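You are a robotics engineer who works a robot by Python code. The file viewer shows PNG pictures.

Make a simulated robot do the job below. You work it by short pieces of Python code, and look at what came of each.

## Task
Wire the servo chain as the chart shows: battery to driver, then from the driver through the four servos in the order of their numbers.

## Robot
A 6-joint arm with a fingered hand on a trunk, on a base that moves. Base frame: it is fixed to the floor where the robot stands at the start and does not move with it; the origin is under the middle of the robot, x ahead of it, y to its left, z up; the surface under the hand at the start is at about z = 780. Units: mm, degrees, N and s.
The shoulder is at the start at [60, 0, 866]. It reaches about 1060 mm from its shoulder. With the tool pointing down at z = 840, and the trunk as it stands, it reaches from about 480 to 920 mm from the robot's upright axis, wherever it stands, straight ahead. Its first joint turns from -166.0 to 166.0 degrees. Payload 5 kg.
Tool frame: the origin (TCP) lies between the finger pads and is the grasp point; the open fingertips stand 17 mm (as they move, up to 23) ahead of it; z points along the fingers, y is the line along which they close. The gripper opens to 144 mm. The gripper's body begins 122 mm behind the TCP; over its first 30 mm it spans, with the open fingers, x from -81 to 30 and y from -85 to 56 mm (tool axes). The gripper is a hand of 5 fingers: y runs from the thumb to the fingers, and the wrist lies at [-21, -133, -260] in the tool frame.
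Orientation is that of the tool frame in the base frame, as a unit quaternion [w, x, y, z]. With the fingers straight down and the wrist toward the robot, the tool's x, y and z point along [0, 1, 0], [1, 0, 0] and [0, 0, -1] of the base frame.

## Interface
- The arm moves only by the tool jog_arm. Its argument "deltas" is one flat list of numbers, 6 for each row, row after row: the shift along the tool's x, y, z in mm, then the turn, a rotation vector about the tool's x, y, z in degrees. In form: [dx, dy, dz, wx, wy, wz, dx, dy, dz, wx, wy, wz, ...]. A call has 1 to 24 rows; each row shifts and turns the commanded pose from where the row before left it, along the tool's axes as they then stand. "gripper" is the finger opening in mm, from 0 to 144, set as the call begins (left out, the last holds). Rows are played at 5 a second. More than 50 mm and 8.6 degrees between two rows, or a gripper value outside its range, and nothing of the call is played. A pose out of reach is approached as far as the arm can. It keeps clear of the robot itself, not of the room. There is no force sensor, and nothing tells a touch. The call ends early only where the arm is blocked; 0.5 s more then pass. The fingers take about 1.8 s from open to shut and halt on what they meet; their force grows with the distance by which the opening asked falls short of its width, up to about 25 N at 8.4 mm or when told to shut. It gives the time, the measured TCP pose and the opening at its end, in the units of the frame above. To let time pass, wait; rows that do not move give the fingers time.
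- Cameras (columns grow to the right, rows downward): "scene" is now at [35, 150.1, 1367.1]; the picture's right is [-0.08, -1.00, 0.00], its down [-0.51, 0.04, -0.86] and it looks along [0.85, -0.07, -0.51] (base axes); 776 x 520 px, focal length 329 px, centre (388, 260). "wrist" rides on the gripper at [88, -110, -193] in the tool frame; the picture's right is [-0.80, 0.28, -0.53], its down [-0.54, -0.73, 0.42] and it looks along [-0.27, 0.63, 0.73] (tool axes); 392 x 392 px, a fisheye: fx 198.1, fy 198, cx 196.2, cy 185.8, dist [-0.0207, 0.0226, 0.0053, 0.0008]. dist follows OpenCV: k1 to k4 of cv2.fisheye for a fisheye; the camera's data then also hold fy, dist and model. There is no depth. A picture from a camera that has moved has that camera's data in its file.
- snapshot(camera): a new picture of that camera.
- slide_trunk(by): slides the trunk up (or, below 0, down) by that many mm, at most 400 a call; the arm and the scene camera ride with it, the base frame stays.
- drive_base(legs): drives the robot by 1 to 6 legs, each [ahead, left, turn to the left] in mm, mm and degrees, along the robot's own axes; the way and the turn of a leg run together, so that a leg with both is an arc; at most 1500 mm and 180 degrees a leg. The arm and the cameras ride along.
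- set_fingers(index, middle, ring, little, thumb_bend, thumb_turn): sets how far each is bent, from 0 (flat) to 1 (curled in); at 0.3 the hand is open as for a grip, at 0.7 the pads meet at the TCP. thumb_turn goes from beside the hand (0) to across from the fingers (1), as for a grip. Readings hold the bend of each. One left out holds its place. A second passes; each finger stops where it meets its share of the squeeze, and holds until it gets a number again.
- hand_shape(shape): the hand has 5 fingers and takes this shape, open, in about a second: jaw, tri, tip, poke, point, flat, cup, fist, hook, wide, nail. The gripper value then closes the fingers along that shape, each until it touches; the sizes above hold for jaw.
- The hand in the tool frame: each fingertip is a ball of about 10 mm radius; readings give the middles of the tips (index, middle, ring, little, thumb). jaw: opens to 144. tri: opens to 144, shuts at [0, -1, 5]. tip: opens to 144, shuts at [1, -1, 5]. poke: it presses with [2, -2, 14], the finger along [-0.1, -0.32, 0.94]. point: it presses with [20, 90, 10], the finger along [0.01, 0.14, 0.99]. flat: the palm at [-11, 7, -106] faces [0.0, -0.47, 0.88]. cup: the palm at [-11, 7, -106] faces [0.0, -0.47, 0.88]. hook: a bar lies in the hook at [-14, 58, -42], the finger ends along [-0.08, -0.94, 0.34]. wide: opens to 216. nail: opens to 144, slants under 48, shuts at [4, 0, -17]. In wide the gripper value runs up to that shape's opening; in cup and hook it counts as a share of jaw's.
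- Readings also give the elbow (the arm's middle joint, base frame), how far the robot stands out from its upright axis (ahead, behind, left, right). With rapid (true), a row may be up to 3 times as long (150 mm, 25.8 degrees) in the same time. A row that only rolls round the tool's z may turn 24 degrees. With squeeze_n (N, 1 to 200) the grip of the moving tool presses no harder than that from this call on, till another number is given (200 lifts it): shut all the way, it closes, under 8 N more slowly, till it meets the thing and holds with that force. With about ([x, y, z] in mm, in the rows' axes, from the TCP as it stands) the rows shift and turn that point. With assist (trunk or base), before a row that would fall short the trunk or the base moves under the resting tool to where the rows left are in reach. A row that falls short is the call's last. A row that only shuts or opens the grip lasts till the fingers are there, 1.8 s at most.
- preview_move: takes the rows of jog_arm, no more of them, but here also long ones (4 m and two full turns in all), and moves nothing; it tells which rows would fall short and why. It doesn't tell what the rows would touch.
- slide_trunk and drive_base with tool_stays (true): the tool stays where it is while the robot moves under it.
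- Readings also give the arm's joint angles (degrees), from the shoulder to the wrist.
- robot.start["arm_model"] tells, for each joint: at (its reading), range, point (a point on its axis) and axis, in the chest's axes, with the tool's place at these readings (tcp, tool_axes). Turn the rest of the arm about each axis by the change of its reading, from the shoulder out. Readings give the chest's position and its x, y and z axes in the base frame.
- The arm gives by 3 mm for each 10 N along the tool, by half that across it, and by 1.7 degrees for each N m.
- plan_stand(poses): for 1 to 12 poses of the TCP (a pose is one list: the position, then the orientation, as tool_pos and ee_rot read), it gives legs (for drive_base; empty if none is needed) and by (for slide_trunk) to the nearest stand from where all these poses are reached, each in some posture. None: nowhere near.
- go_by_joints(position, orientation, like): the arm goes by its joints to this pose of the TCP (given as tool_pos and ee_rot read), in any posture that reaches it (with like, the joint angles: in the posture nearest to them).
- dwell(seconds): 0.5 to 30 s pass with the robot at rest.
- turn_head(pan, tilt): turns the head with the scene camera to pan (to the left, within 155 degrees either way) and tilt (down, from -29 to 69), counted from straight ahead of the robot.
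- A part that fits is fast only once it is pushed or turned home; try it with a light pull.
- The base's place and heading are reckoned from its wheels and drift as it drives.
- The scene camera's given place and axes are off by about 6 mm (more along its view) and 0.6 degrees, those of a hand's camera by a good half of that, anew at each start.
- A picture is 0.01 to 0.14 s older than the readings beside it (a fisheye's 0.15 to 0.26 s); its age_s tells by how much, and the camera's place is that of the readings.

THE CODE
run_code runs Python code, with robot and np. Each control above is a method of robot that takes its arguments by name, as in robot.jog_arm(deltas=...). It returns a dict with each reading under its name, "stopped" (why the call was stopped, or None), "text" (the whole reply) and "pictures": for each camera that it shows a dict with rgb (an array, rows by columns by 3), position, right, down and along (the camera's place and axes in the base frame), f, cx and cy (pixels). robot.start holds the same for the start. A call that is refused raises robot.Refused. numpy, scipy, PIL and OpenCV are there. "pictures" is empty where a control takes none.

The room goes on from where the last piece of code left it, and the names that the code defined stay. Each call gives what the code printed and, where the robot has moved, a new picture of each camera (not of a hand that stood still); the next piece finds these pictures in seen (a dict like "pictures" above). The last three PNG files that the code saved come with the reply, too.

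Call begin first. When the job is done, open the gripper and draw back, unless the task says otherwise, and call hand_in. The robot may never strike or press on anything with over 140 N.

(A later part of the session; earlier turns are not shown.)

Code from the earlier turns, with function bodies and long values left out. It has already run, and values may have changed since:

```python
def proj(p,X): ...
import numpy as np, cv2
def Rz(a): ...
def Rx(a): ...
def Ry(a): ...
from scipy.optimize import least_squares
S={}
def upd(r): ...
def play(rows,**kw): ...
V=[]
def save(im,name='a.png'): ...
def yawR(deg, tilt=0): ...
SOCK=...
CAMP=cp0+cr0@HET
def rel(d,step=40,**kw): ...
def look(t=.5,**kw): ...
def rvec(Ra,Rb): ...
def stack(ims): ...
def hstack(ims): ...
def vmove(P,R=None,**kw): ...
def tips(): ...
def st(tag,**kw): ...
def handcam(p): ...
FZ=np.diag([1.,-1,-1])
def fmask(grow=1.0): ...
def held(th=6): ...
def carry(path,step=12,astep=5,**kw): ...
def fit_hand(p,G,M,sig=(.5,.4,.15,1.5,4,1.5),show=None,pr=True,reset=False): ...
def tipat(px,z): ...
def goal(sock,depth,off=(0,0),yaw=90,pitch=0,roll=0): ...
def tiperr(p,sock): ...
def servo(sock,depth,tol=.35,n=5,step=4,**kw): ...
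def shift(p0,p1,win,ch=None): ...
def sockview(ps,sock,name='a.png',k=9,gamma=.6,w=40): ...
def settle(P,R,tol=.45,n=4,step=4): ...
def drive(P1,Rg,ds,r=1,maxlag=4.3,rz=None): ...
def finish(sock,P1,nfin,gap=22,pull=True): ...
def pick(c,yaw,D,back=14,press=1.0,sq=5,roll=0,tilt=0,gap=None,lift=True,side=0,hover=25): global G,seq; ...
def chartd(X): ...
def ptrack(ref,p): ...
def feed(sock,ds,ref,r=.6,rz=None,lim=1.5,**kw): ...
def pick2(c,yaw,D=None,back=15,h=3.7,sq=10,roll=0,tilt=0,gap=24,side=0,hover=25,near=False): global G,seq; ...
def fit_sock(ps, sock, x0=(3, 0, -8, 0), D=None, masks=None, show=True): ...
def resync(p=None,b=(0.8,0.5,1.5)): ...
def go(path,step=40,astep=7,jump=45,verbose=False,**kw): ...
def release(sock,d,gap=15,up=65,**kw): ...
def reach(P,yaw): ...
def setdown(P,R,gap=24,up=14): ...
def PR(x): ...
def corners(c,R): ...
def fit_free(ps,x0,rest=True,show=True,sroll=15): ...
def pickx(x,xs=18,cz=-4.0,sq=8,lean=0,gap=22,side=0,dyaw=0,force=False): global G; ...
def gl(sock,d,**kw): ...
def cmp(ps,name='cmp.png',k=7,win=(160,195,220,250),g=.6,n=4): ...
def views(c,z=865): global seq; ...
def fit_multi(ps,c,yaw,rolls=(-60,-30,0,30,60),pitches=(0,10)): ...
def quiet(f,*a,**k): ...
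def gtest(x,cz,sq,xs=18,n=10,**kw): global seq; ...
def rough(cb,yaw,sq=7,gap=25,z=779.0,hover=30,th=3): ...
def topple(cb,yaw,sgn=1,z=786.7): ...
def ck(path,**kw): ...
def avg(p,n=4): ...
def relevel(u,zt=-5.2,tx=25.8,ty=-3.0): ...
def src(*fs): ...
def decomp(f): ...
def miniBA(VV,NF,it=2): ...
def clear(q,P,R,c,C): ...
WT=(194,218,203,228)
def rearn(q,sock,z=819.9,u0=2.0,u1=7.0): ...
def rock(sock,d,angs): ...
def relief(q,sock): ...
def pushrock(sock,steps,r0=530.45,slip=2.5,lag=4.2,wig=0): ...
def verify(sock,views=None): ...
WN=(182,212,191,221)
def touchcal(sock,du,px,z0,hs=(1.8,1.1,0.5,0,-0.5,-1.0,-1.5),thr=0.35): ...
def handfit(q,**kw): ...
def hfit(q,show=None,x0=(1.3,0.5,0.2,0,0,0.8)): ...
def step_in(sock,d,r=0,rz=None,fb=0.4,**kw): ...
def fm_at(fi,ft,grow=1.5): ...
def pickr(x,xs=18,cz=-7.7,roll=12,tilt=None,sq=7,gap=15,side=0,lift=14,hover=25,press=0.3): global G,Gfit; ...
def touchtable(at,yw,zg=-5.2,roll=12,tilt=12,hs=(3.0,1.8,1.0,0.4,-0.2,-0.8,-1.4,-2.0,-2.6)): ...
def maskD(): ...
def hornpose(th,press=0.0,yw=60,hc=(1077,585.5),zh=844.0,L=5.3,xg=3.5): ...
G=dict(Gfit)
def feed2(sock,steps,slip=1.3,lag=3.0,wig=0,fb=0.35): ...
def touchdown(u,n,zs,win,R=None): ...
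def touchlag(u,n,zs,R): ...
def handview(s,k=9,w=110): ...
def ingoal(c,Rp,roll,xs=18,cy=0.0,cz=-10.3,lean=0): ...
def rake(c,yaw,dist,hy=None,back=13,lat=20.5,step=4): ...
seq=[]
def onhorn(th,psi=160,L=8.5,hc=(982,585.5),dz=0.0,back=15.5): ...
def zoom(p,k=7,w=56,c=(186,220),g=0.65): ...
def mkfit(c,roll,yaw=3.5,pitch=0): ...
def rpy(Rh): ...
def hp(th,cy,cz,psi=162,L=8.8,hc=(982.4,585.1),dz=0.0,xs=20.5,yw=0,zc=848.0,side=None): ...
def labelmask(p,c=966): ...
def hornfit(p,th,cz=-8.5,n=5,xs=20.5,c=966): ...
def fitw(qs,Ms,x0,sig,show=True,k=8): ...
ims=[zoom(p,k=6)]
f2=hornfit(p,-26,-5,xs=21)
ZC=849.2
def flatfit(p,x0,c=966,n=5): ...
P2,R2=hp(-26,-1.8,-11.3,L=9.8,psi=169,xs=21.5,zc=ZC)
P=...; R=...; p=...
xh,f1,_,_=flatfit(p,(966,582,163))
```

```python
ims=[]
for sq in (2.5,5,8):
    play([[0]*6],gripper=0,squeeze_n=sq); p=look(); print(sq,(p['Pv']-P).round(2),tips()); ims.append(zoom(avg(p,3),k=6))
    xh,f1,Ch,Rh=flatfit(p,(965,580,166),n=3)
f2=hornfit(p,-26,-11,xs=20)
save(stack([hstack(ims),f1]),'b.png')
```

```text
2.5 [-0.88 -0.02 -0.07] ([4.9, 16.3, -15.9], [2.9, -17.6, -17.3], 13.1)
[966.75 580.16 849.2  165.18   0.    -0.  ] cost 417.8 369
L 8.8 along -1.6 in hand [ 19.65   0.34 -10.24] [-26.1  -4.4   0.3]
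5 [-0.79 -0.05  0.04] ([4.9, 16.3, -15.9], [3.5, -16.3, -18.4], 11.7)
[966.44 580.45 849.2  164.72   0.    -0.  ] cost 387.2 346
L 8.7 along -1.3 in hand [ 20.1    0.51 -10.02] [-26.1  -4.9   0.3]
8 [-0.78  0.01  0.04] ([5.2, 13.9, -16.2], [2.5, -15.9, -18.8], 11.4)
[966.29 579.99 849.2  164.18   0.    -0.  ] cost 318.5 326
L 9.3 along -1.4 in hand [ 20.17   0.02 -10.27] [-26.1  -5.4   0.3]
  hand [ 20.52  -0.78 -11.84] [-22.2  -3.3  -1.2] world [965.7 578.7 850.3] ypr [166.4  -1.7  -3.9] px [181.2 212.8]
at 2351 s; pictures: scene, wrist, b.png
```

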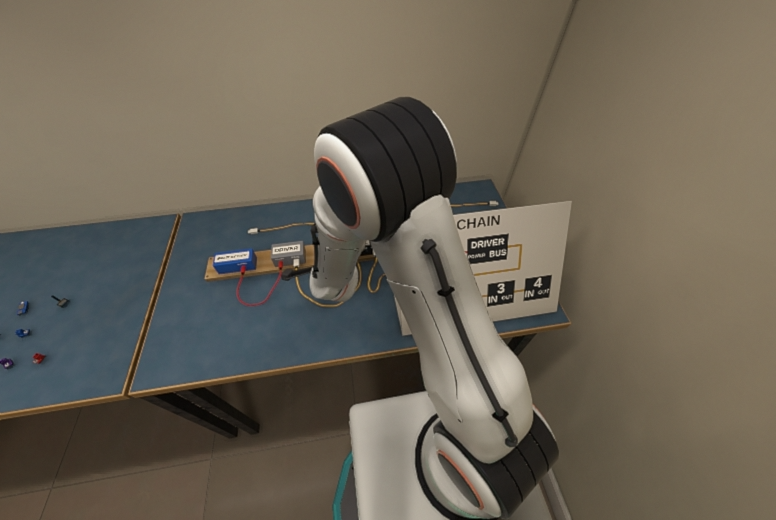

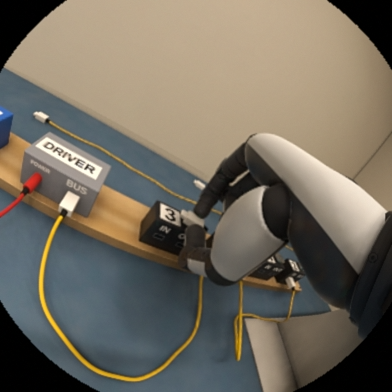

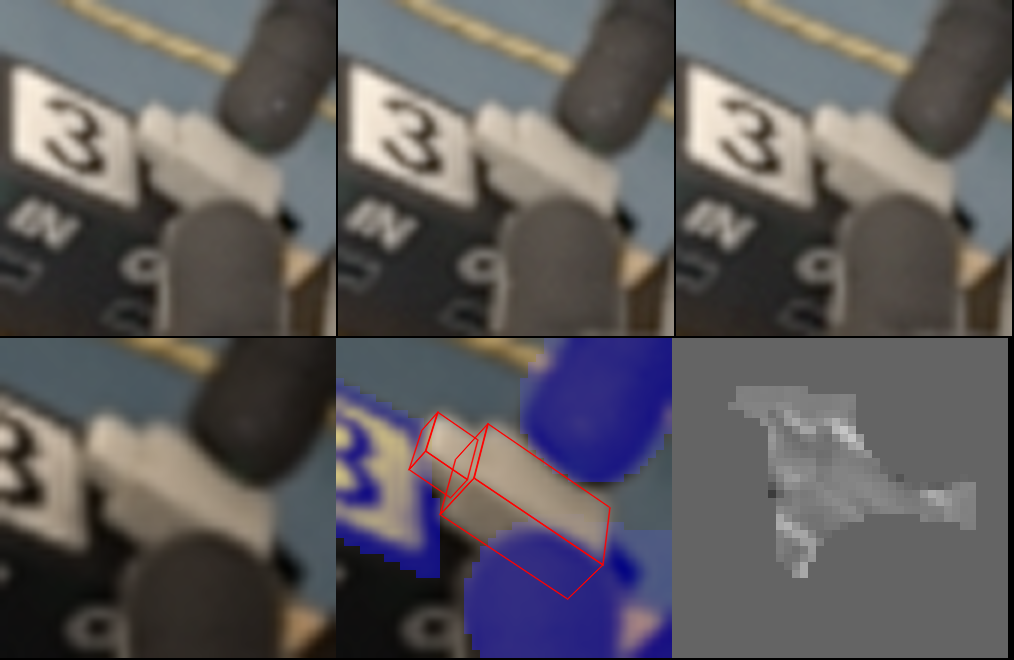

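```python
Ch0,Rh0=Ch.copy(),Rh.copy(); qh=avg(p,5); ims=[zoom(qh,k=6)]
rel((0,0,6),step=1.5); p=look(); print((p['Pv']-P).round(2),tips()); hornfit(p,-26,-11,xs=20); ims.append(zoom(avg(p,3),k=6))
play([[0]*6],gripper=0,squeeze_n=20); p=look(); print(tips()); hornfit(p,-26,-11,xs=20); ims.append(zoom(avg(p,3),k=6))
play([[0]*6],gripper=0,squeeze_n=9); rel((-6,0,2),step=6); rel((6,0,-2),step=6); p=look(); print(tips()); hornfit(p,-26,-11,xs=20); ims.append(zoom(avg(p,3),k=6))
save(hstack(ims),'b.png')
```

```text
[-0.7   0.5   5.58] ([5.2, 13.9, -16.2], [3.5, -16.7, -18.0], 11.4)
  hand [ 21.09  -1.26 -11.98] [-21.6  -6.1   1.5] world [965.1 578.8 855.7] ypr [163.5   0.8  -4.5] px [180.6 212.9]
([3.2, 14.0, -15.8], [2.9, -14.7, -17.9], 8.1)
  hand [ 21.1   -3.1  -13.29] [-20.2  -1.8  -2. ] world [964.7 576.5 856.1] ypr [168.1  -2.5  -5.9] px [180.7 213.9]
([4.0, 15.1, -15.5], [2.6, -16.6, -18.2], 8.9)
  hand [ 21.43  -2.24 -12.14] [-20.9  -4.9   0.6] world [965.3 577.6 856. ] ypr [164.7  -0.2  -5.2] px [180.1 213.4]
at 2357 s; pictures: scene, wrist, b.png
```

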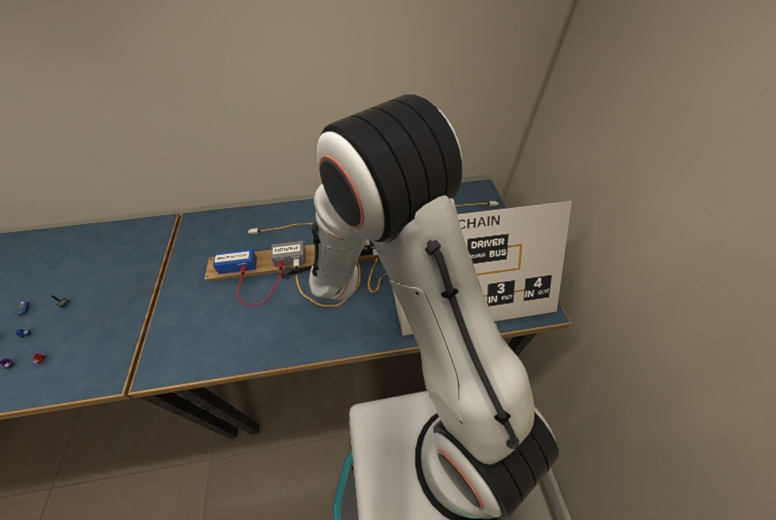

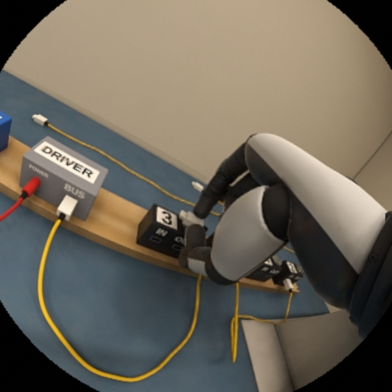

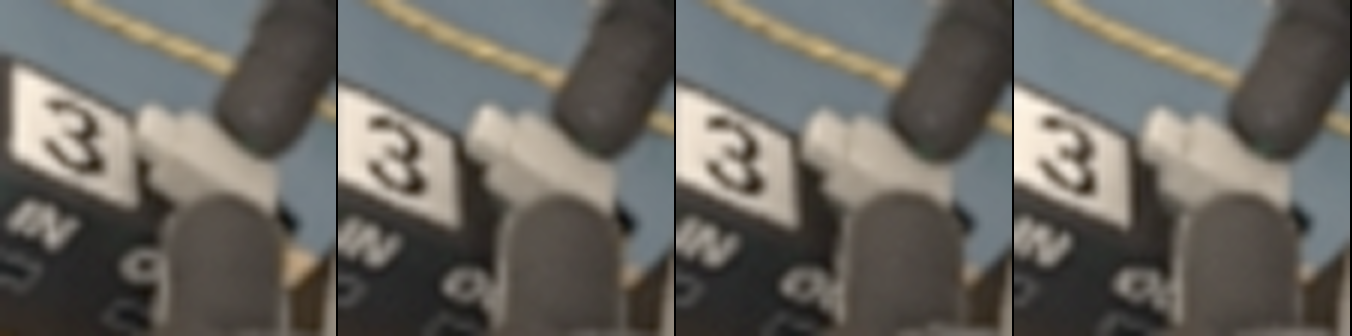

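```python
pc=handcam(V[0]); T0=Ch0+7*Rh0[:,0]; px_flat=proj(pc,T0)[0]; print('flat T',T0.round(2),px_flat.round(2))
pxn=np.array((180.1,213.4))+0.5*(px_flat-np.array((181.2,212.8)))
sol=least_squares(lambda v: proj(pc,np.array((v[0],T0[1]-0.1,v[1])))[0]-pxn,[27,-10]).x
Tn=np.array((sol[0],T0[1]-0.1,sol[1])); print('new T',Tn.round(2))
G['T']=Tn; G['R']=Rx(25.0)@FZ@Rz(-4.5)@Ry(0.5)
P,R=goal('1I',-12); print(P.round(1), ck([(P+(0,-20,30)-S['bias'],R),(P-S['bias'],R)]))
rel((0,0,8),step=4)
print(carry([((992,545,862),yawR(150)@Rx(-25)),((1020,515,850),yawR(120)@Rx(-25)),(P+(0,-14,22),R)],step=8,astep=4))
p=st('pre'); S['bias']=p['Pv']-S['cmd'][0]; print(p['nf'])
q=avg(p,5); SH=[]; Gfit=mkfit(Tn-7*G['R'][:,0],-25,yaw=-4.5); c_,R_=fit_hand(q,Gfit,Gfit['M'],sig=(1,1,.3,3,3,2),show=SH); save(SH[0],'f.png')
```

```text
flat T [27.14  0.6  -9.95] [180.96 212.81]
new T [27.26  0.5  -7.89]
[1051.   529.1  808.3] (True, ['[1051.  508.  834.] q [-35.  48.  95. -81. 102. 117.] err 0.0 jump 13', '  [1051.  528.  804.] q [-34.  53.  90. -82. 101. 117.] err 0.0 jump 5', "  {'table': (54, 'knuckles'), 'board': (28, 'palm'), 'wall': (230, 'cam'), 'rwall': (328, 'upper'), 'chart': (52, 'knuckles')} True"])
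True
pre [1049.41  516.22  828.94] [ 0.11 -0.02  0.84] ([4.0, 15.1, -15.5], [2.6, -16.6, -18.2], 9.0)
4
  hand [ 0.03 -4.19  0.78 -4.99  2.49 13.15] tip [26.75 -0.48 -7.96] px [180.09 214.33] [185.42 216.67] rms 7.5 con 26
at 2363 s; pictures: scene, wrist, f.png
```

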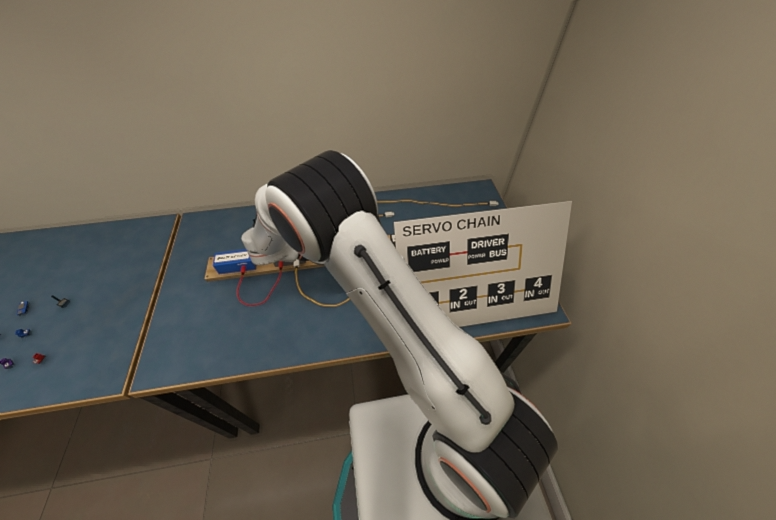

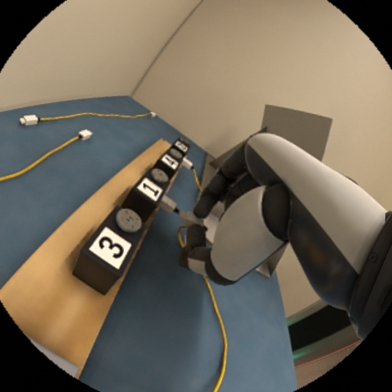

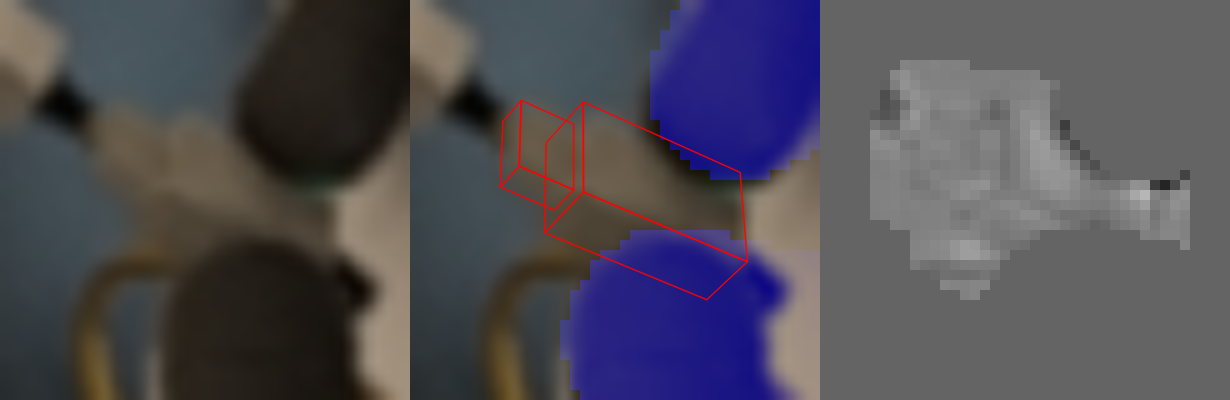

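```python
G['T']=np.array((27.6,-0.1,-9.0))
P,R=goal('1I',-22); vmove(P+(0,0,4),R,step=4); p=st('a'); S['bias']=p['Pv']-S['cmd'][0]
ims=[zoom(avg(p,3),k=6,w=70,c=(184,212),g=0.55)]
p=servo('1I',-13,tol=.5,n=2,step=2,off=(0,1.5)); ims.append(zoom(avg(p,3),k=6,w=70,c=(184,212),g=0.55))
p=servo('1I',-5,tol=.35,n=4,step=1.5); ref=avg(p,5); ims.append(zoom(ref,k=6,w=70,c=(184,212),g=0.55))
save(hstack(ims),'b.png'); print(WT,WN,S['bias']); src(shift)
```

```text
a [1052.67  518.93  812.4 ] [0.16 0.   0.87] ([4.0, 15.1, -15.5], [2.6, -16.6, -18.2], 9.0)
depth -13 tip [ -0.09 -13.     1.1 ] rot [ 0.13 -0.02  0.87] tries 1 nf 4 ([4.0, 15.1, -15.5], [2.6, -16.6, -18.2], 9.0)
depth -5 tip [ 0.12 -4.95 -0.35] rot [ 0.1  -0.05  0.88] tries 3 nf 3 ([4.0, 15.1, -15.5], [2.6, -16.6, -18.2], 9.0)
(194, 218, 203, 228) (182, 212, 191, 221) [-2.30812792  2.35137434  4.03602343]
def shift (p0, p1, win, ch=None) :
    _=win; x0=_0; y0=_1; x1=_2; y1=_3; if_true ch ->L34; ch; L34:<<return np.log((gray(p)+15))>>; f=<return np.log((gray(p)+15))>; a=gaussian_filter(f(p0),0.7); b=gaussian_filter(f(p1),0.7).astype(np.float32); _=np.gradient(a); gy=_0; gx=_1; _=np.mgrid[(y0:y1,x0:x1)]; Y=_0; X=_1; sl=np.s_[(y0:y1,x0:x1)]; A_=np.stack([a[sl].ravel(),np.ones(X.size),gx[sl].ravel(),gy[sl].ravel(),(X-X.mean()).ravel(),(Y-Y.mean()).ravel()],1); d=np.zeros(2); L702:<range(15)>; i=next(range(15)) else L1114; y=cv2.remap(b,(X+d[0]).astype(np.float32),(Y+d[1]).astype(np.float32),cv2.INTER_CUBIC).ravel(); co=np.linalg.lstsq(A_,y,rcond=None)[0]; d=(d+=np.clip((-co[2:4]/max(co[0],0.3)),-0.5,0.5)); goto L702; L1114:; return d
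at 2372 s; pictures: scene, wrist, b.png
```

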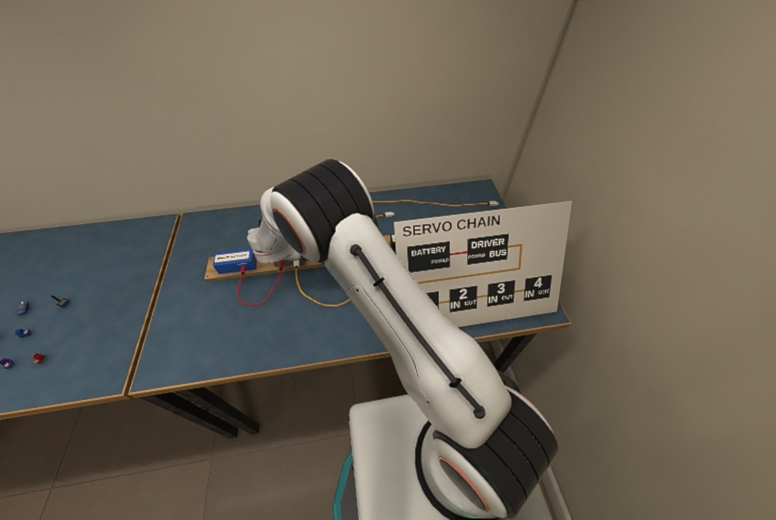

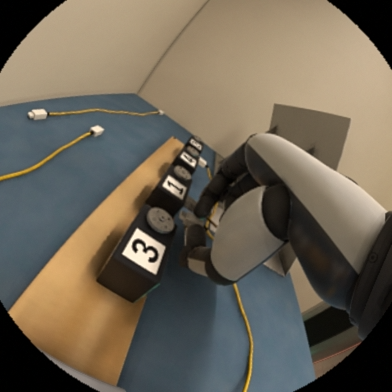

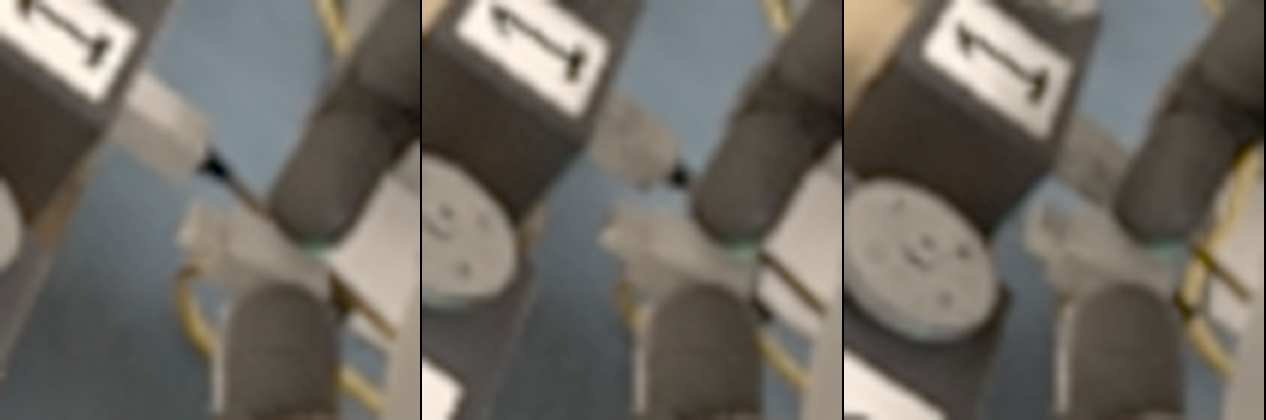

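```python
WB=(185,213,194,222)
def feed3(sock,steps,lag=1.6,slip=1.2,fb=0.4,off=(0,0),show=True,k=5,win=None):
    global p
    ims=[]; ok=True
    for d,y_,p_,r_ in steps:
        P,R=goal(sock,d,off=off,yaw=90+y_,pitch=p_,roll=r_); vmove(P,R@Rz(-0.8),step=1.2,astep=1.5)
        p=look(); seq.append(p); e=tiperr(p,sock); want=P+R@G['T']-SOCK[sock]
        S['bias']=S['bias']+fb*np.clip(e-want,-0.8,0.8)*np.array((1,0,1))
        q=avg(p,3); sh=shift(ref,q,win or WB); ims.append(zoom(q,k=k,w=56,c=(186,214),g=0.5))
        print((d,y_,p_,r_),'tip',e.round(2),'rot',rvec(p['Rv'],R).round(1),'shift',sh.round(2),p['nf'],tips())
        if d-e[1]>lag or np.abs(sh).max()>slip or not held(3.3): print('stop'); ok=False; break
    if show: save(stack([hstack(ims[i:i+4]) for i in range(0,len(ims),4)]),'b.png')
    return ok
feed3('1I',[(-3,0,0,0),(-1.5,0,0,0),(-0.3,0,0,0),(0.7,0,0,0),(1.6,0,0,0)])
```

```text
(-3, 0, 0, 0) tip [-0.71 -2.34 -0.28] rot [ 0.1 -0.1  1.4] shift [0.8  0.87] 3 ([4.0, 15.1, -15.5], [2.6, -16.6, -18.2], 9.0)
(-1.5, 0, 0, 0) tip [-0.13 -1.43  0.29] rot [0.1 0.  1.4] shift [0.1  0.44] 3 ([4.0, 15.1, -15.5], [2.6, -16.6, -18.2], 9.0)
(-0.3, 0, 0, 0) tip [ 0.32 -0.86  0.15] rot [ 0.1 -0.1  1.3] shift [0.21 0.45] 3 ([4.0, 15.1, -15.5], [2.6, -16.6, -18.2], 9.0)
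(0.7, 0, 0, 0) tip [ 0.33 -0.27  0.37] rot [ 0.1 -0.1  1.4] shift [1.4  1.06] 3 ([4.0, 15.1, -15.5], [2.6, -16.6, -18.2], 9.1)
stop
at 2377 s; pictures: scene, wrist, b.png
```

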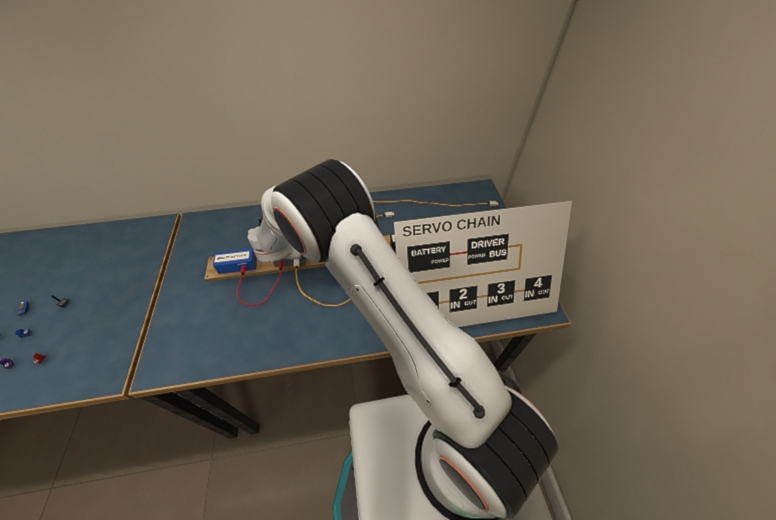

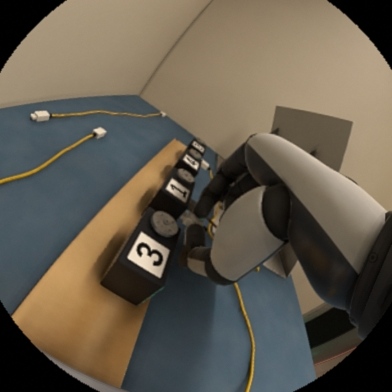

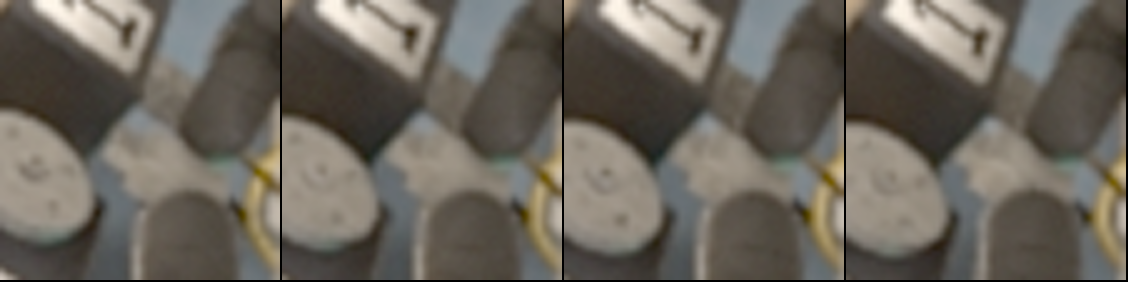

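```python
def zg(p,k=14,box=(172,200,208,232),lo=15,hi=120):
    x0,y0,x1,y1=box; a=p['rgb'][y0:y1,x0:x1].astype(float)
    a=np.clip((a-lo)/(hi-lo),0,1)**0.8*255
    im=cv2.resize(a.astype(np.uint8),None,fx=k,fy=k,interpolation=cv2.INTER_CUBIC)
    return im
def overlay(im,p,k=14,box=(172,200,208,232),T=None,Rh=None,col=(255,0,0)):
    T=G['T'] if T is None else T; Rh=G['R'] if Rh is None else Rh
    c=T-7*Rh[:,0]; pc=handcam(V[0])
    for (xa,xb,w,h) in ((-22,0,7,4),(0,7,5.1,2)):
        C=np.array([c+Rh@np.array((x,y,z)) for x in (xa,xb) for y in (-w,w) for z in (-h,h)])
        uv=(proj(pc,C)+0.5-np.array(box[:2]))*k
        for i,j in ((0,1),(0,2),(1,3),(2,3),(4,5),(4,6),(5,7),(6,7),(0,4),(1,5),(2,6),(3,7)):
            cv2.line(im,tuple(uv[i].astype(int)),tuple(uv[j].astype(int)),col,1,cv2.LINE_AA)
    return im
q=avg(p,10)
save(stack([hstack([zg(ref),zg(q)]),hstack([overlay(zg(ref),ref),overlay(zg(q),q)])]),'b.png')
```

```text
at 2377 s; pictures: b.png
```

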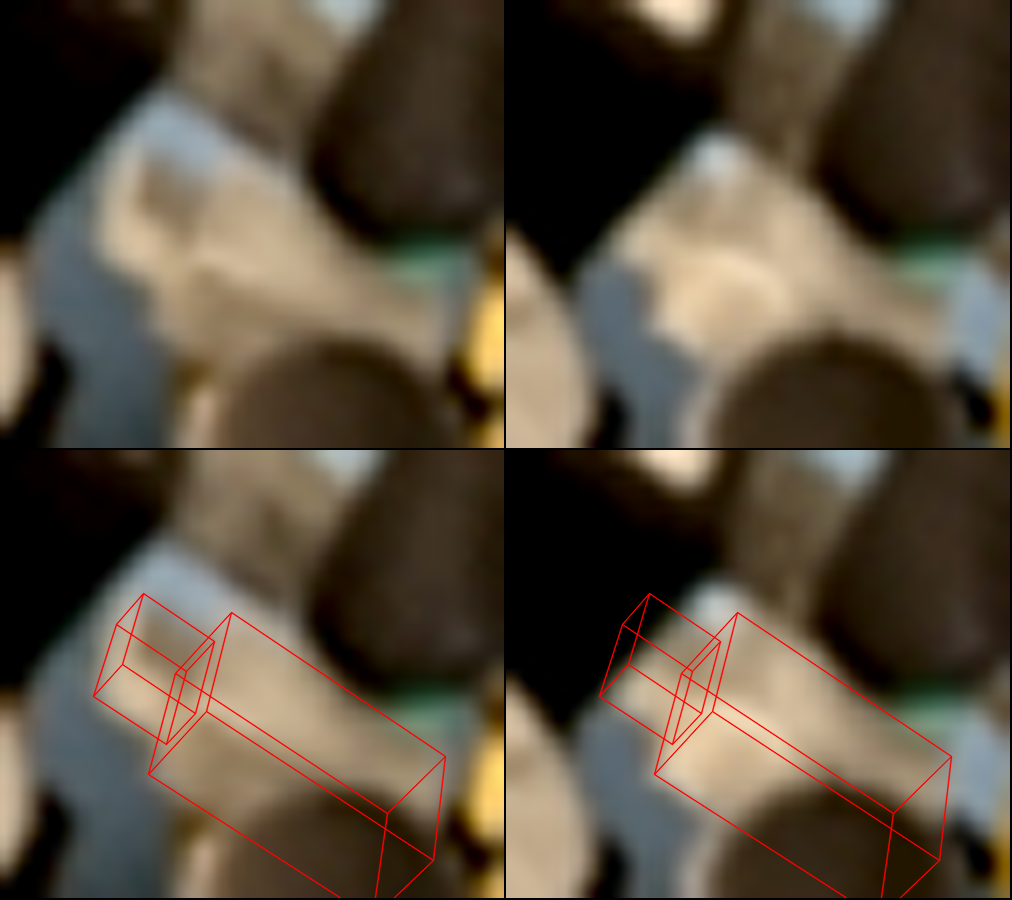

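```python
WTHb=(186,222,202,231); WIXb=(192,204,204,218); WBOOT=(202,224,209,232)
def probe(sock,d,off=(0,0),y_=0,p_=0,r_=0,fb=0.0,n=3):
    global p,q
    P,R=goal(sock,d,off=off,yaw=90+y_,pitch=p_,roll=r_); vmove(P,R@Rz(RZC),step=1.2,astep=1.5)
    p=look(); seq.append(p); e=tiperr(p,sock); want=P+R@G['T']-SOCK[sock]
    S['bias']=S['bias']+fb*np.clip(e-want,-0.8,0.8)*np.array((1,0,1))
    q=avg(p,n)
    print((d,off,y_,p_,r_),'tip',e.round(2),'rot',rvec(p['Rv'],R).round(1),'th',shift(ref,q,WTHb).round(2),'ix',shift(ref,q,WIXb).round(2),'boot',shift(ref,q,WBOOT).round(2),'gap',S['r']['finger_gap'])
    return e
RZC=0.8
ims=[]
for d in (0.7,1.5,2.2):
    e=probe('1I',d); ims.append(overlay(zg(q,k=10),q,k=10))
save(hstack(ims),'b.png')
```

```text
(0.7, (0, 0), 0, 0, 0) tip [0.05 0.45 0.56] rot [0.6 0.3 0.1] th [-1.29 -0.43] ix [ 0.07 -0.07] boot [1.22 0.97] gap 9.1
(1.5, (0, 0), 0, 0, 0) tip [0.13 0.74 0.63] rot [0.6 0.3 0.1] th [-1.04 -0.35] ix [ 0.05 -0.1 ] boot [1.19 0.97] gap 9.1
(2.2, (0, 0), 0, 0, 0) tip [-0.03  1.87 -0.28] rot [0.6 0.2 0.1] th [-1.25 -0.38] ix [ 0.02 -0.28] boot [0.11 0.67] gap 9.1
at 2380 s; pictures: scene, wrist, b.png
```

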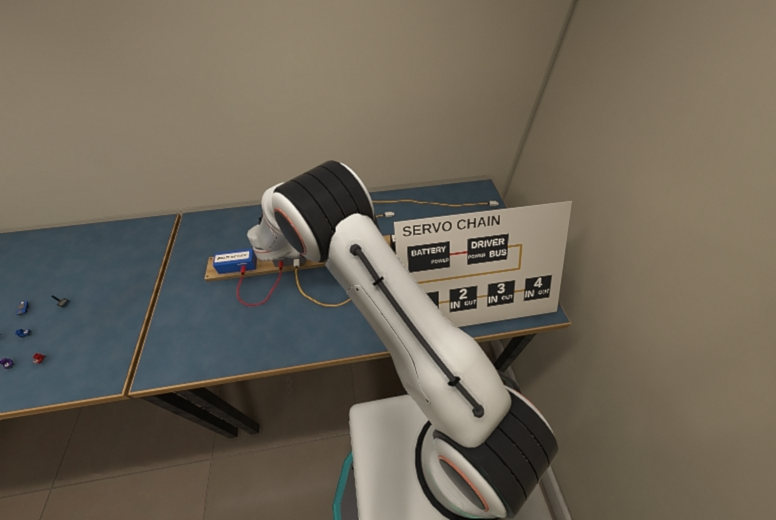

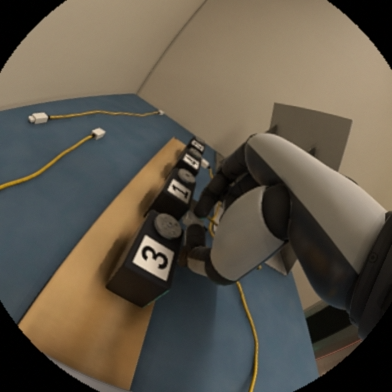

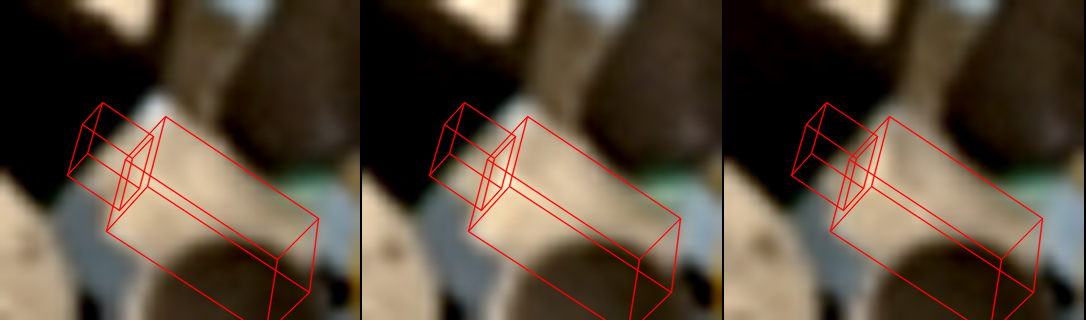

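```python
ims=[]
for d,r_ in ((3.0,0),(3.8,-1),(4.6,1),(5.4,0)):
    e=probe('1I',d,r_=r_); ims.append(overlay(zg(q,k=10),q,k=10))
    if d-e[1]>1.8: break
save(hstack(ims),'b.png')
```

```text
(3.0, (0, 0), 0, 0, 0) tip [ 0.4   2.24 -0.35] rot [0.6 0.2 0.1] th [-0.61 -0.12] ix [ 0.11 -0.26] boot [0.83 0.62] gap 9.1
(3.8, (0, 0), 0, 0, -1) tip [-0.27  2.7  -0.14] rot [0.5 0.2 0.1] th [-0.75 -0.25] ix [ 0.15 -0.24] boot [1.59 1.56] gap 9.2
(4.6, (0, 0), 0, 0, 1) tip [-0.62  3.24  0.05] rot [ 0.9  0.2 -0.3] th [-0.75 -0.28] ix [ 0.14 -0.21] boot [1.24 0.82] gap 9.2
(5.4, (0, 0), 0, 0, 0) tip [ 0.29  3.37 -0.05] rot [ 0.7 -0.  -0.4] th [-0.41 -0.14] ix [ 0.19 -0.13] boot [1.18 0.74] gap 9.3
at 2384 s; pictures: scene, wrist, b.png
```

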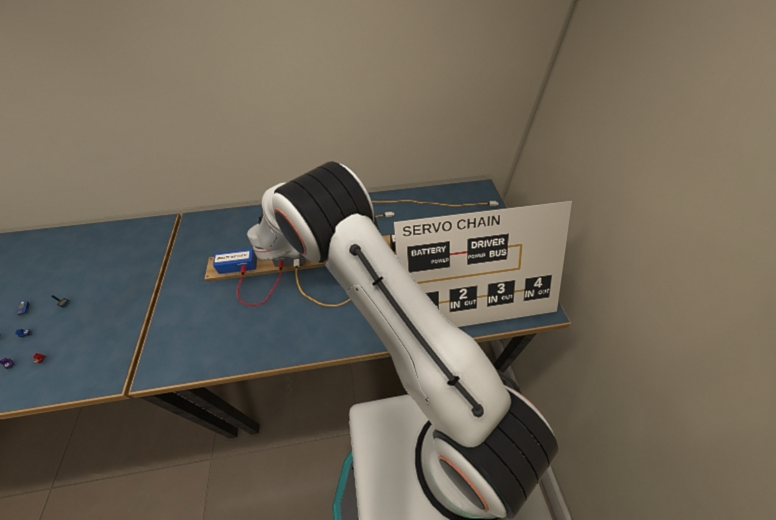

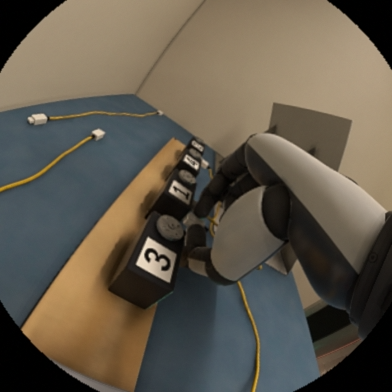

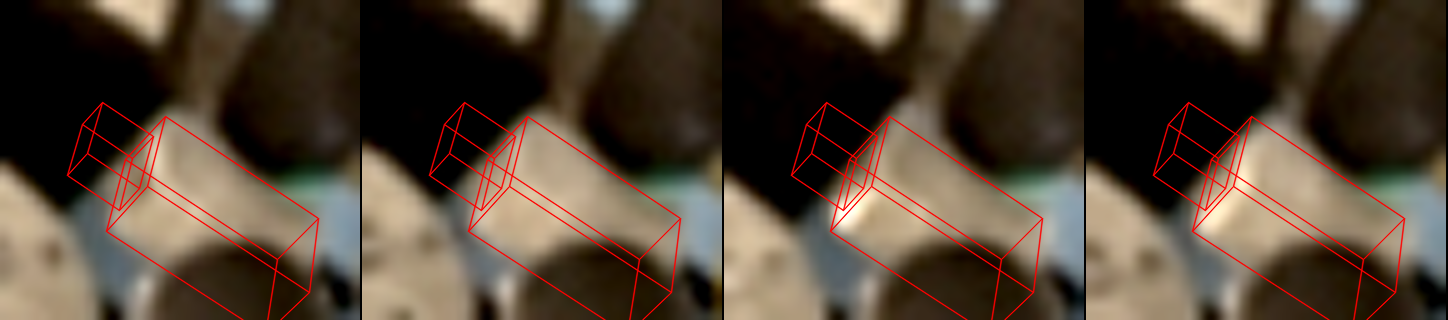

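```python
ims=[]
play([[0]*6],gripper=0,squeeze_n=14)
for d,r_,p_ in ((6.0,-2,0),(6.6,1,1),(7.2,-2,1),(7.8,1,0)):
    e=probe('1I',d,r_=r_,p_=p_); ims.append(overlay(zg(q,k=10),q,k=10))
    if d-e[1]>3.2: break
save(hstack(ims),'b.png')
```

```text
(6.0, (0, 0), 0, 0, -2) tip [0.25 4.05 0.02] rot [ 0.5  0.4 -0. ] th [-0.73 -0.8 ] ix [ 0.09 -0.18] boot [0.77 0.24] gap 8.5
(6.6, (0, 0), 0, 1, 1) tip [0.14 5.19 0.53] rot [ 0.8 -0.2 -0.3] th [-0.81 -0.85] ix [ 0.   -0.19] boot [0.92 0.66] gap 8.8
(7.2, (0, 0), 0, 1, -2) tip [-0.26  5.07  0.19] rot [ 0.8  0.2 -0.1] th [-1.12 -1.13] ix [-0.01 -0.06] boot [0.59 0.3 ] gap 8.8
(7.8, (0, 0), 0, 0, 1) tip [ 0.39  6.69 -0.11] rot [ 0.6  0.2 -0.3] th [-0.76  0.06] ix [-0.1   0.04] boot [-0.78  1.65] gap 8.7
at 2390 s; pictures: scene, wrist, b.png
```

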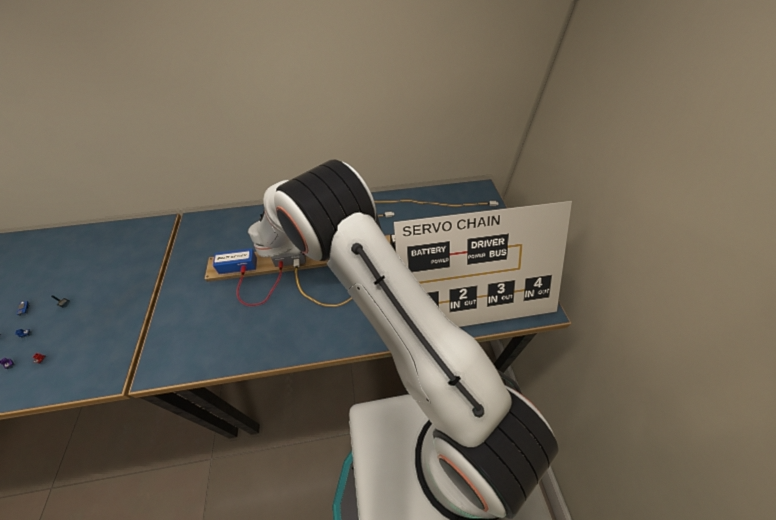

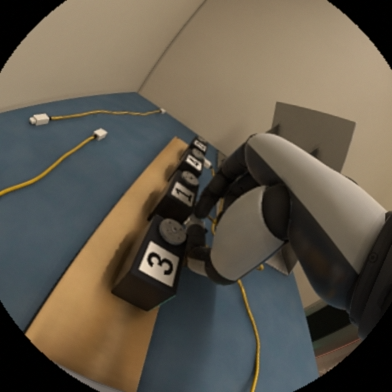

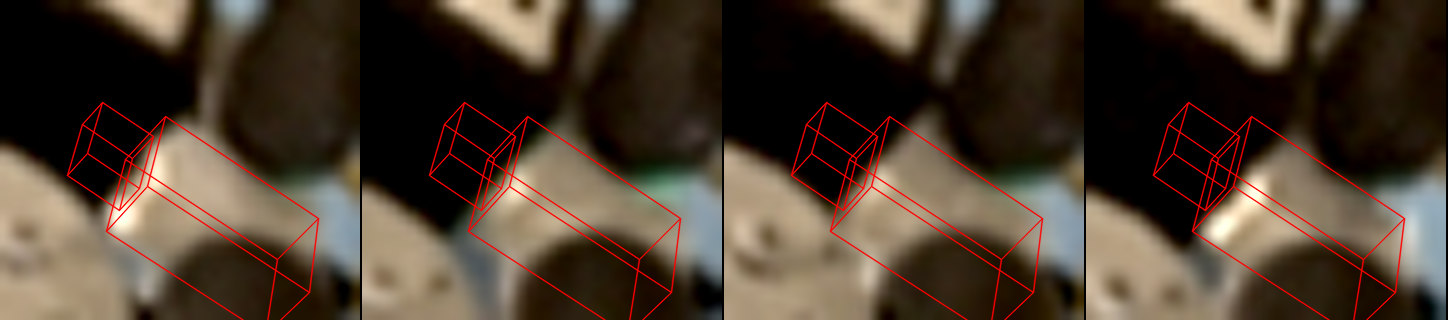

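```python
ims=[]
for d,r_,p_ in ((8.6,-1,0),(9.4,1,0),(10.2,0,0)):
    e=probe('1I',d,r_=r_,p_=p_); ims.append(overlay(zg(q,k=10,box=(176,200,212,236)),q,k=10,box=(176,200,212,236)))
    if d-e[1]>3.0: break
save(hstack(ims),'b.png')
```

```text
(8.6, (0, 0), 0, 0, -1) tip [-0.45  7.74  0.33] rot [ 0.6  0.3 -0. ] th [-1.46 -0.48] ix [-3.38 -0.18] boot [0.08 2.46] gap 8.8
(9.4, (0, 0), 0, 0, 1) tip [ 1.94  9.25 -0.03] rot [ 0.6 -0.1 -0.2] th [-1.43 -0.3 ] ix [-2.32  0.69] boot [-2.29  3.95] gap 8.5
(10.2, (0, 0), 0, 0, 0) tip [0.8  9.31 0.39] rot [ 0.5  0.3 -0.3] th [-1.37 -0.35] ix [-2.15  0.57] boot [-2.15  3.91] gap 8.6
at 2393 s; pictures: scene, wrist, b.png
```

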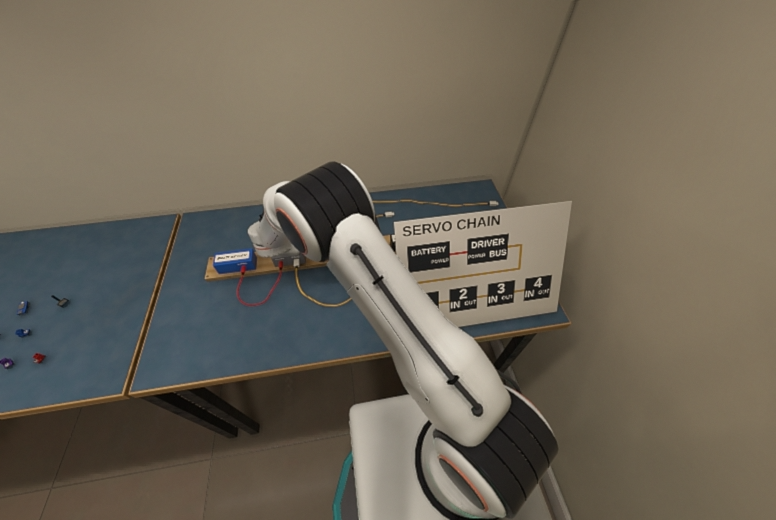

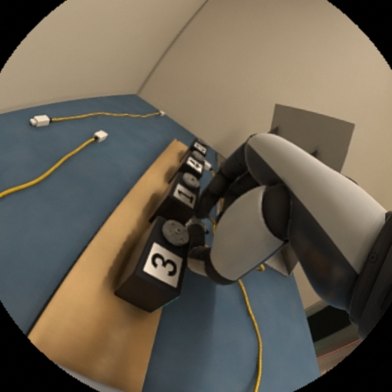

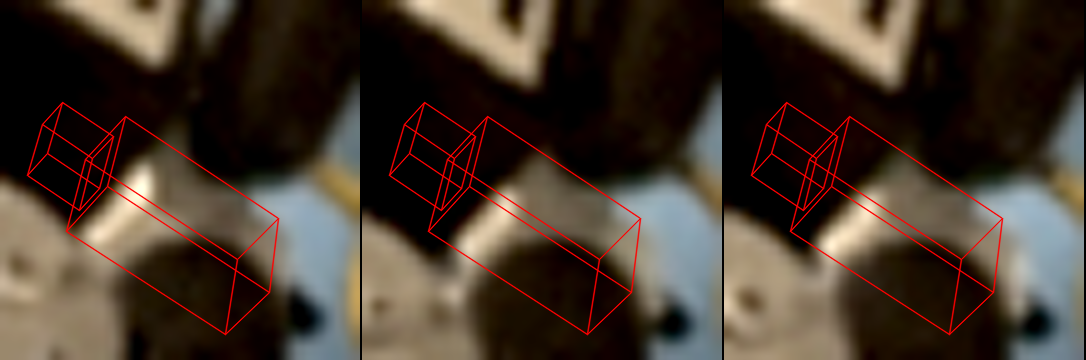

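```python
P,R=goal('1I',9.0); vmove(P,R@Rz(RZC),step=1)
play([[0]*6],gripper=15,squeeze_n=6); p=st('open')
rel((0,-3,0),step=1.5); play([[0]*6],gripper=25); p=st('open2'); ims=[zg(avg(p,3),k=10,box=(176,200,212,236))]
rel((-2,0,0.5),step=1.5); rel((-3,0,8),step=2); p=st('up'); ims.append(zg(avg(p,3),k=10,box=(176,200,212,236)))
rel((-5,-3,25),step=6); rel((0,0,35),step=15)
print(go([(np.array((1080,580,900))-S['bias'],yawR(125))],step=25))
p=st('v'); S['bias']=p['Pv']-S['cmd'][0]
x,ps=verify('1I'); x=fit_sock(ps,'1O',x0=(7,0,0,0),masks=[fmask(2)]*3,show=False)
sockview(ps,'1I',k=6,w=90)
save(hstack(ims),'b.png')
```

```text
open [1051.76  550.69  807.05] [-0.    0.31  0.58] ([4.5, 17.1, -15.6], [2.2, -19.6, -16.7], 14.5)
!! off [-1.   3.8  5.3] None
open2 [1050.93  547.6   807.89] [0.09 0.19 0.54] ([2.8, 23.5, -16.4], [3.3, -23.9, -17.0], 27.0)
up [1047.86  547.53  814.91] [0.11 0.12 0.47] ([2.8, 23.7, -16.1], [3.2, -24.4, -17.9], 25.9)
True
v [1081.52  580.38  899.97] [0.13 0.01 0.77] ([2.8, 23.7, -16.1], [3.2, -24.4, -17.9], 25.9)
v [1107.91  601.45  884.35] [0.32 0.04 0.4 ] ([2.8, 23.7, -16.1], [3.2, -24.4, -17.9], 26.1)
!! off [-2.3  4.1  4.9] None
v [1092.17  602.25  886.01] [ 0.47 -0.05  0.39] ([2.8, 23.7, -16.1], [3.2, -24.4, -17.9], 26.1)
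!! off [-2.6  4.1  4.5] None
v [1156.08  592.62  884.75] [0.17 0.19 0.59] ([2.8, 23.7, -16.1], [3.2, -24.4, -17.9], 26.1)
1I depth 3.07 yaw 0.6 pitch -5.6 roll 0.1 off -0.24 0.45
1O depth 6.44 yaw 1.2 pitch -6.7 roll 1.0 off -0.04 0.01
at 2410 s; pictures: scene, wrist, f.png, a.png, b.png
```

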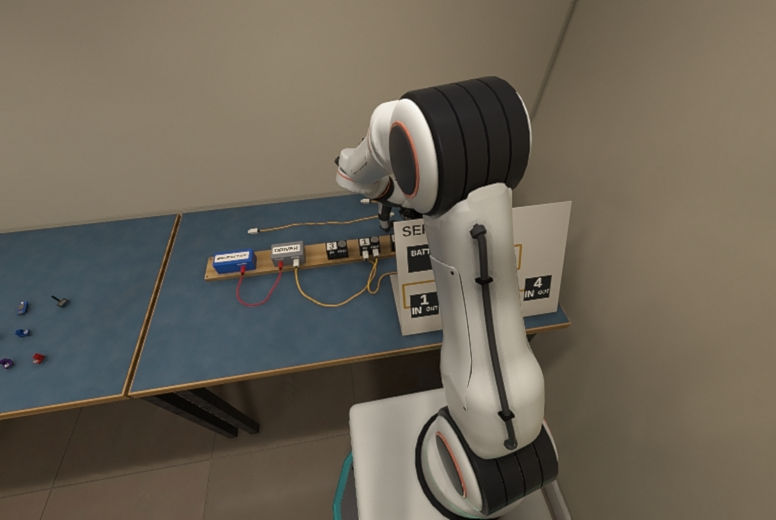

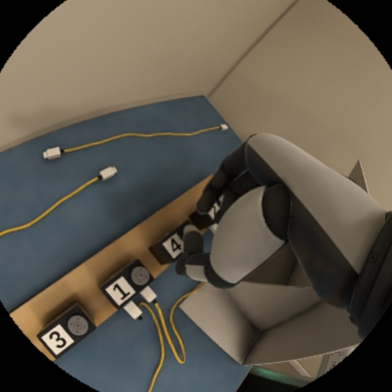

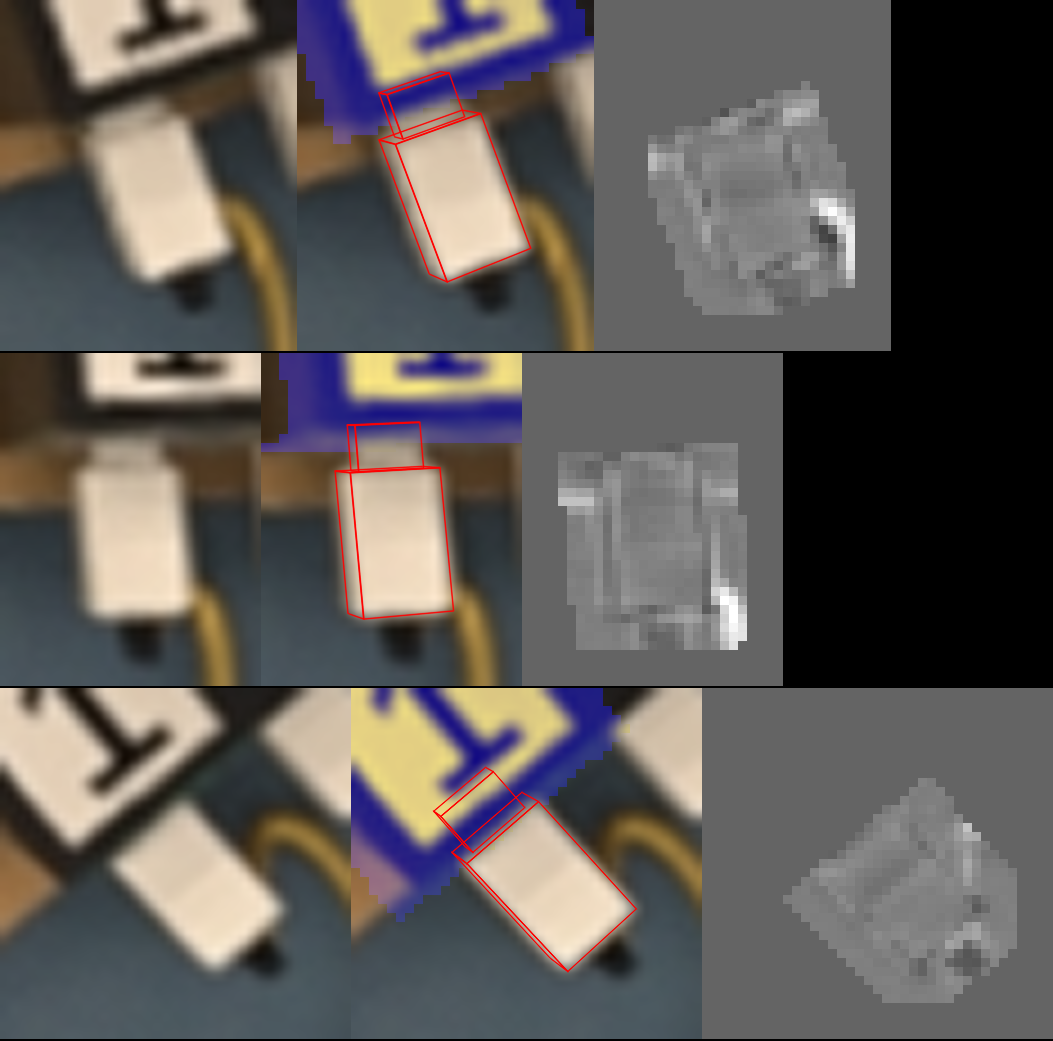

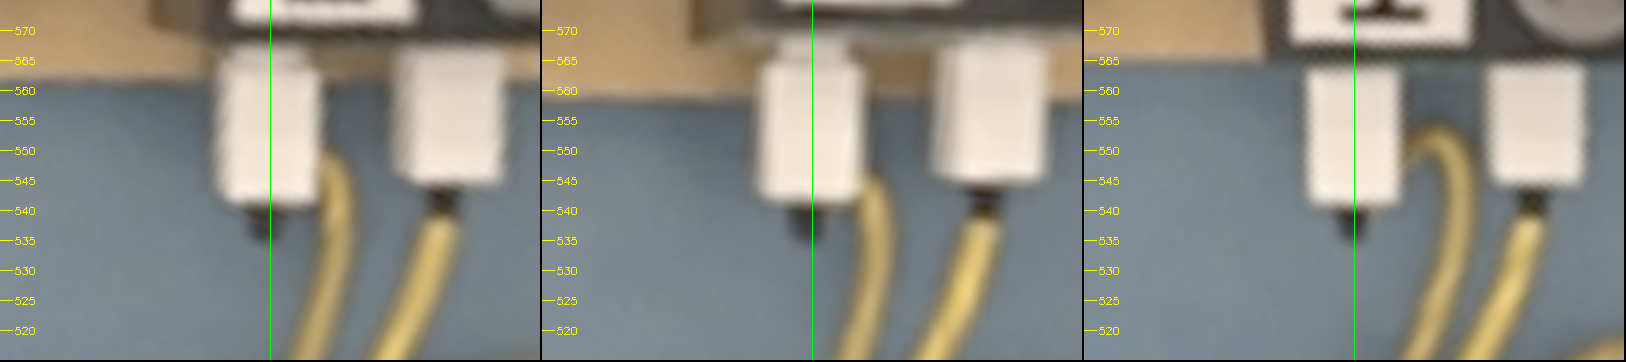

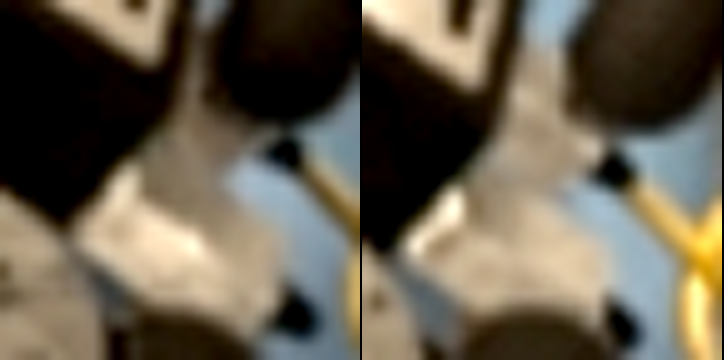

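```python
x=fit_sock(ps,'1O',x0=(7,0,0,0),masks=[fmask(2)]*3,show=True)
print(go([(np.array((1060,540,900))-S['bias'],yawR(95))],step=25))
r=robot.hand_shape(shape='poke'); upd(r); robot_=None
BC=np.array((5.0,0.8,4.7))
def ballpose(W,yw=75,roll=0):
    R=yawR(yw)@Rx(roll); return np.array(W,float)-R@BC,R
P,R=ballpose((1045.7,518,812.8))
print(go([(P+(0,0,45)-S['bias'],R)],step=20))
p=st('hov'); S['bias']=p['Pv']-S['cmd'][0]
vmove(P+(0,0,15),R,step=6); p=st('pre'); S['bias']=p['Pv']-S['cmd'][0]
vmove(P,R,step=3); p=st('down'); print(p['Pv']-P,p['nf'])
q=avg(p,4); im=zg(q,k=10,box=(150,185,230,255),lo=5,hi=200)
uv=(proj(handcam(V[0]),BC[None])[0]+0.5-(150,185))*10; cv2.circle(im,tuple(uv.astype(int)),int(10.6/np.linalg.norm(BC-CAMP)*198*10),(255,0,0),1)
save(im,'b.png')
```

```text
1O depth 6.44 yaw 1.2 pitch -6.7 roll 1.0 off -0.04 0.01
True
True
hov [1042.75  513.89  862.05] [ 0.15 -0.13  0.78] ([3.8, 1.5, 5.4], [8.7, -4.9, -58.6], 0.2)
pre [1043.74  513.42  832.4 ] [0.22 0.22 0.79] ([3.8, 1.5, 5.4], [8.7, -4.9, -58.6], 0.2)
down [1043.78  513.04  818.43] [0.26 0.23 0.79] ([3.8, 1.5, 5.4], [8.7, -4.9, -58.6], 0.2)
[ 0.14709607 -0.33411946  0.93365678] 4
at 2418 s; pictures: scene, wrist, f.png, b.png
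```

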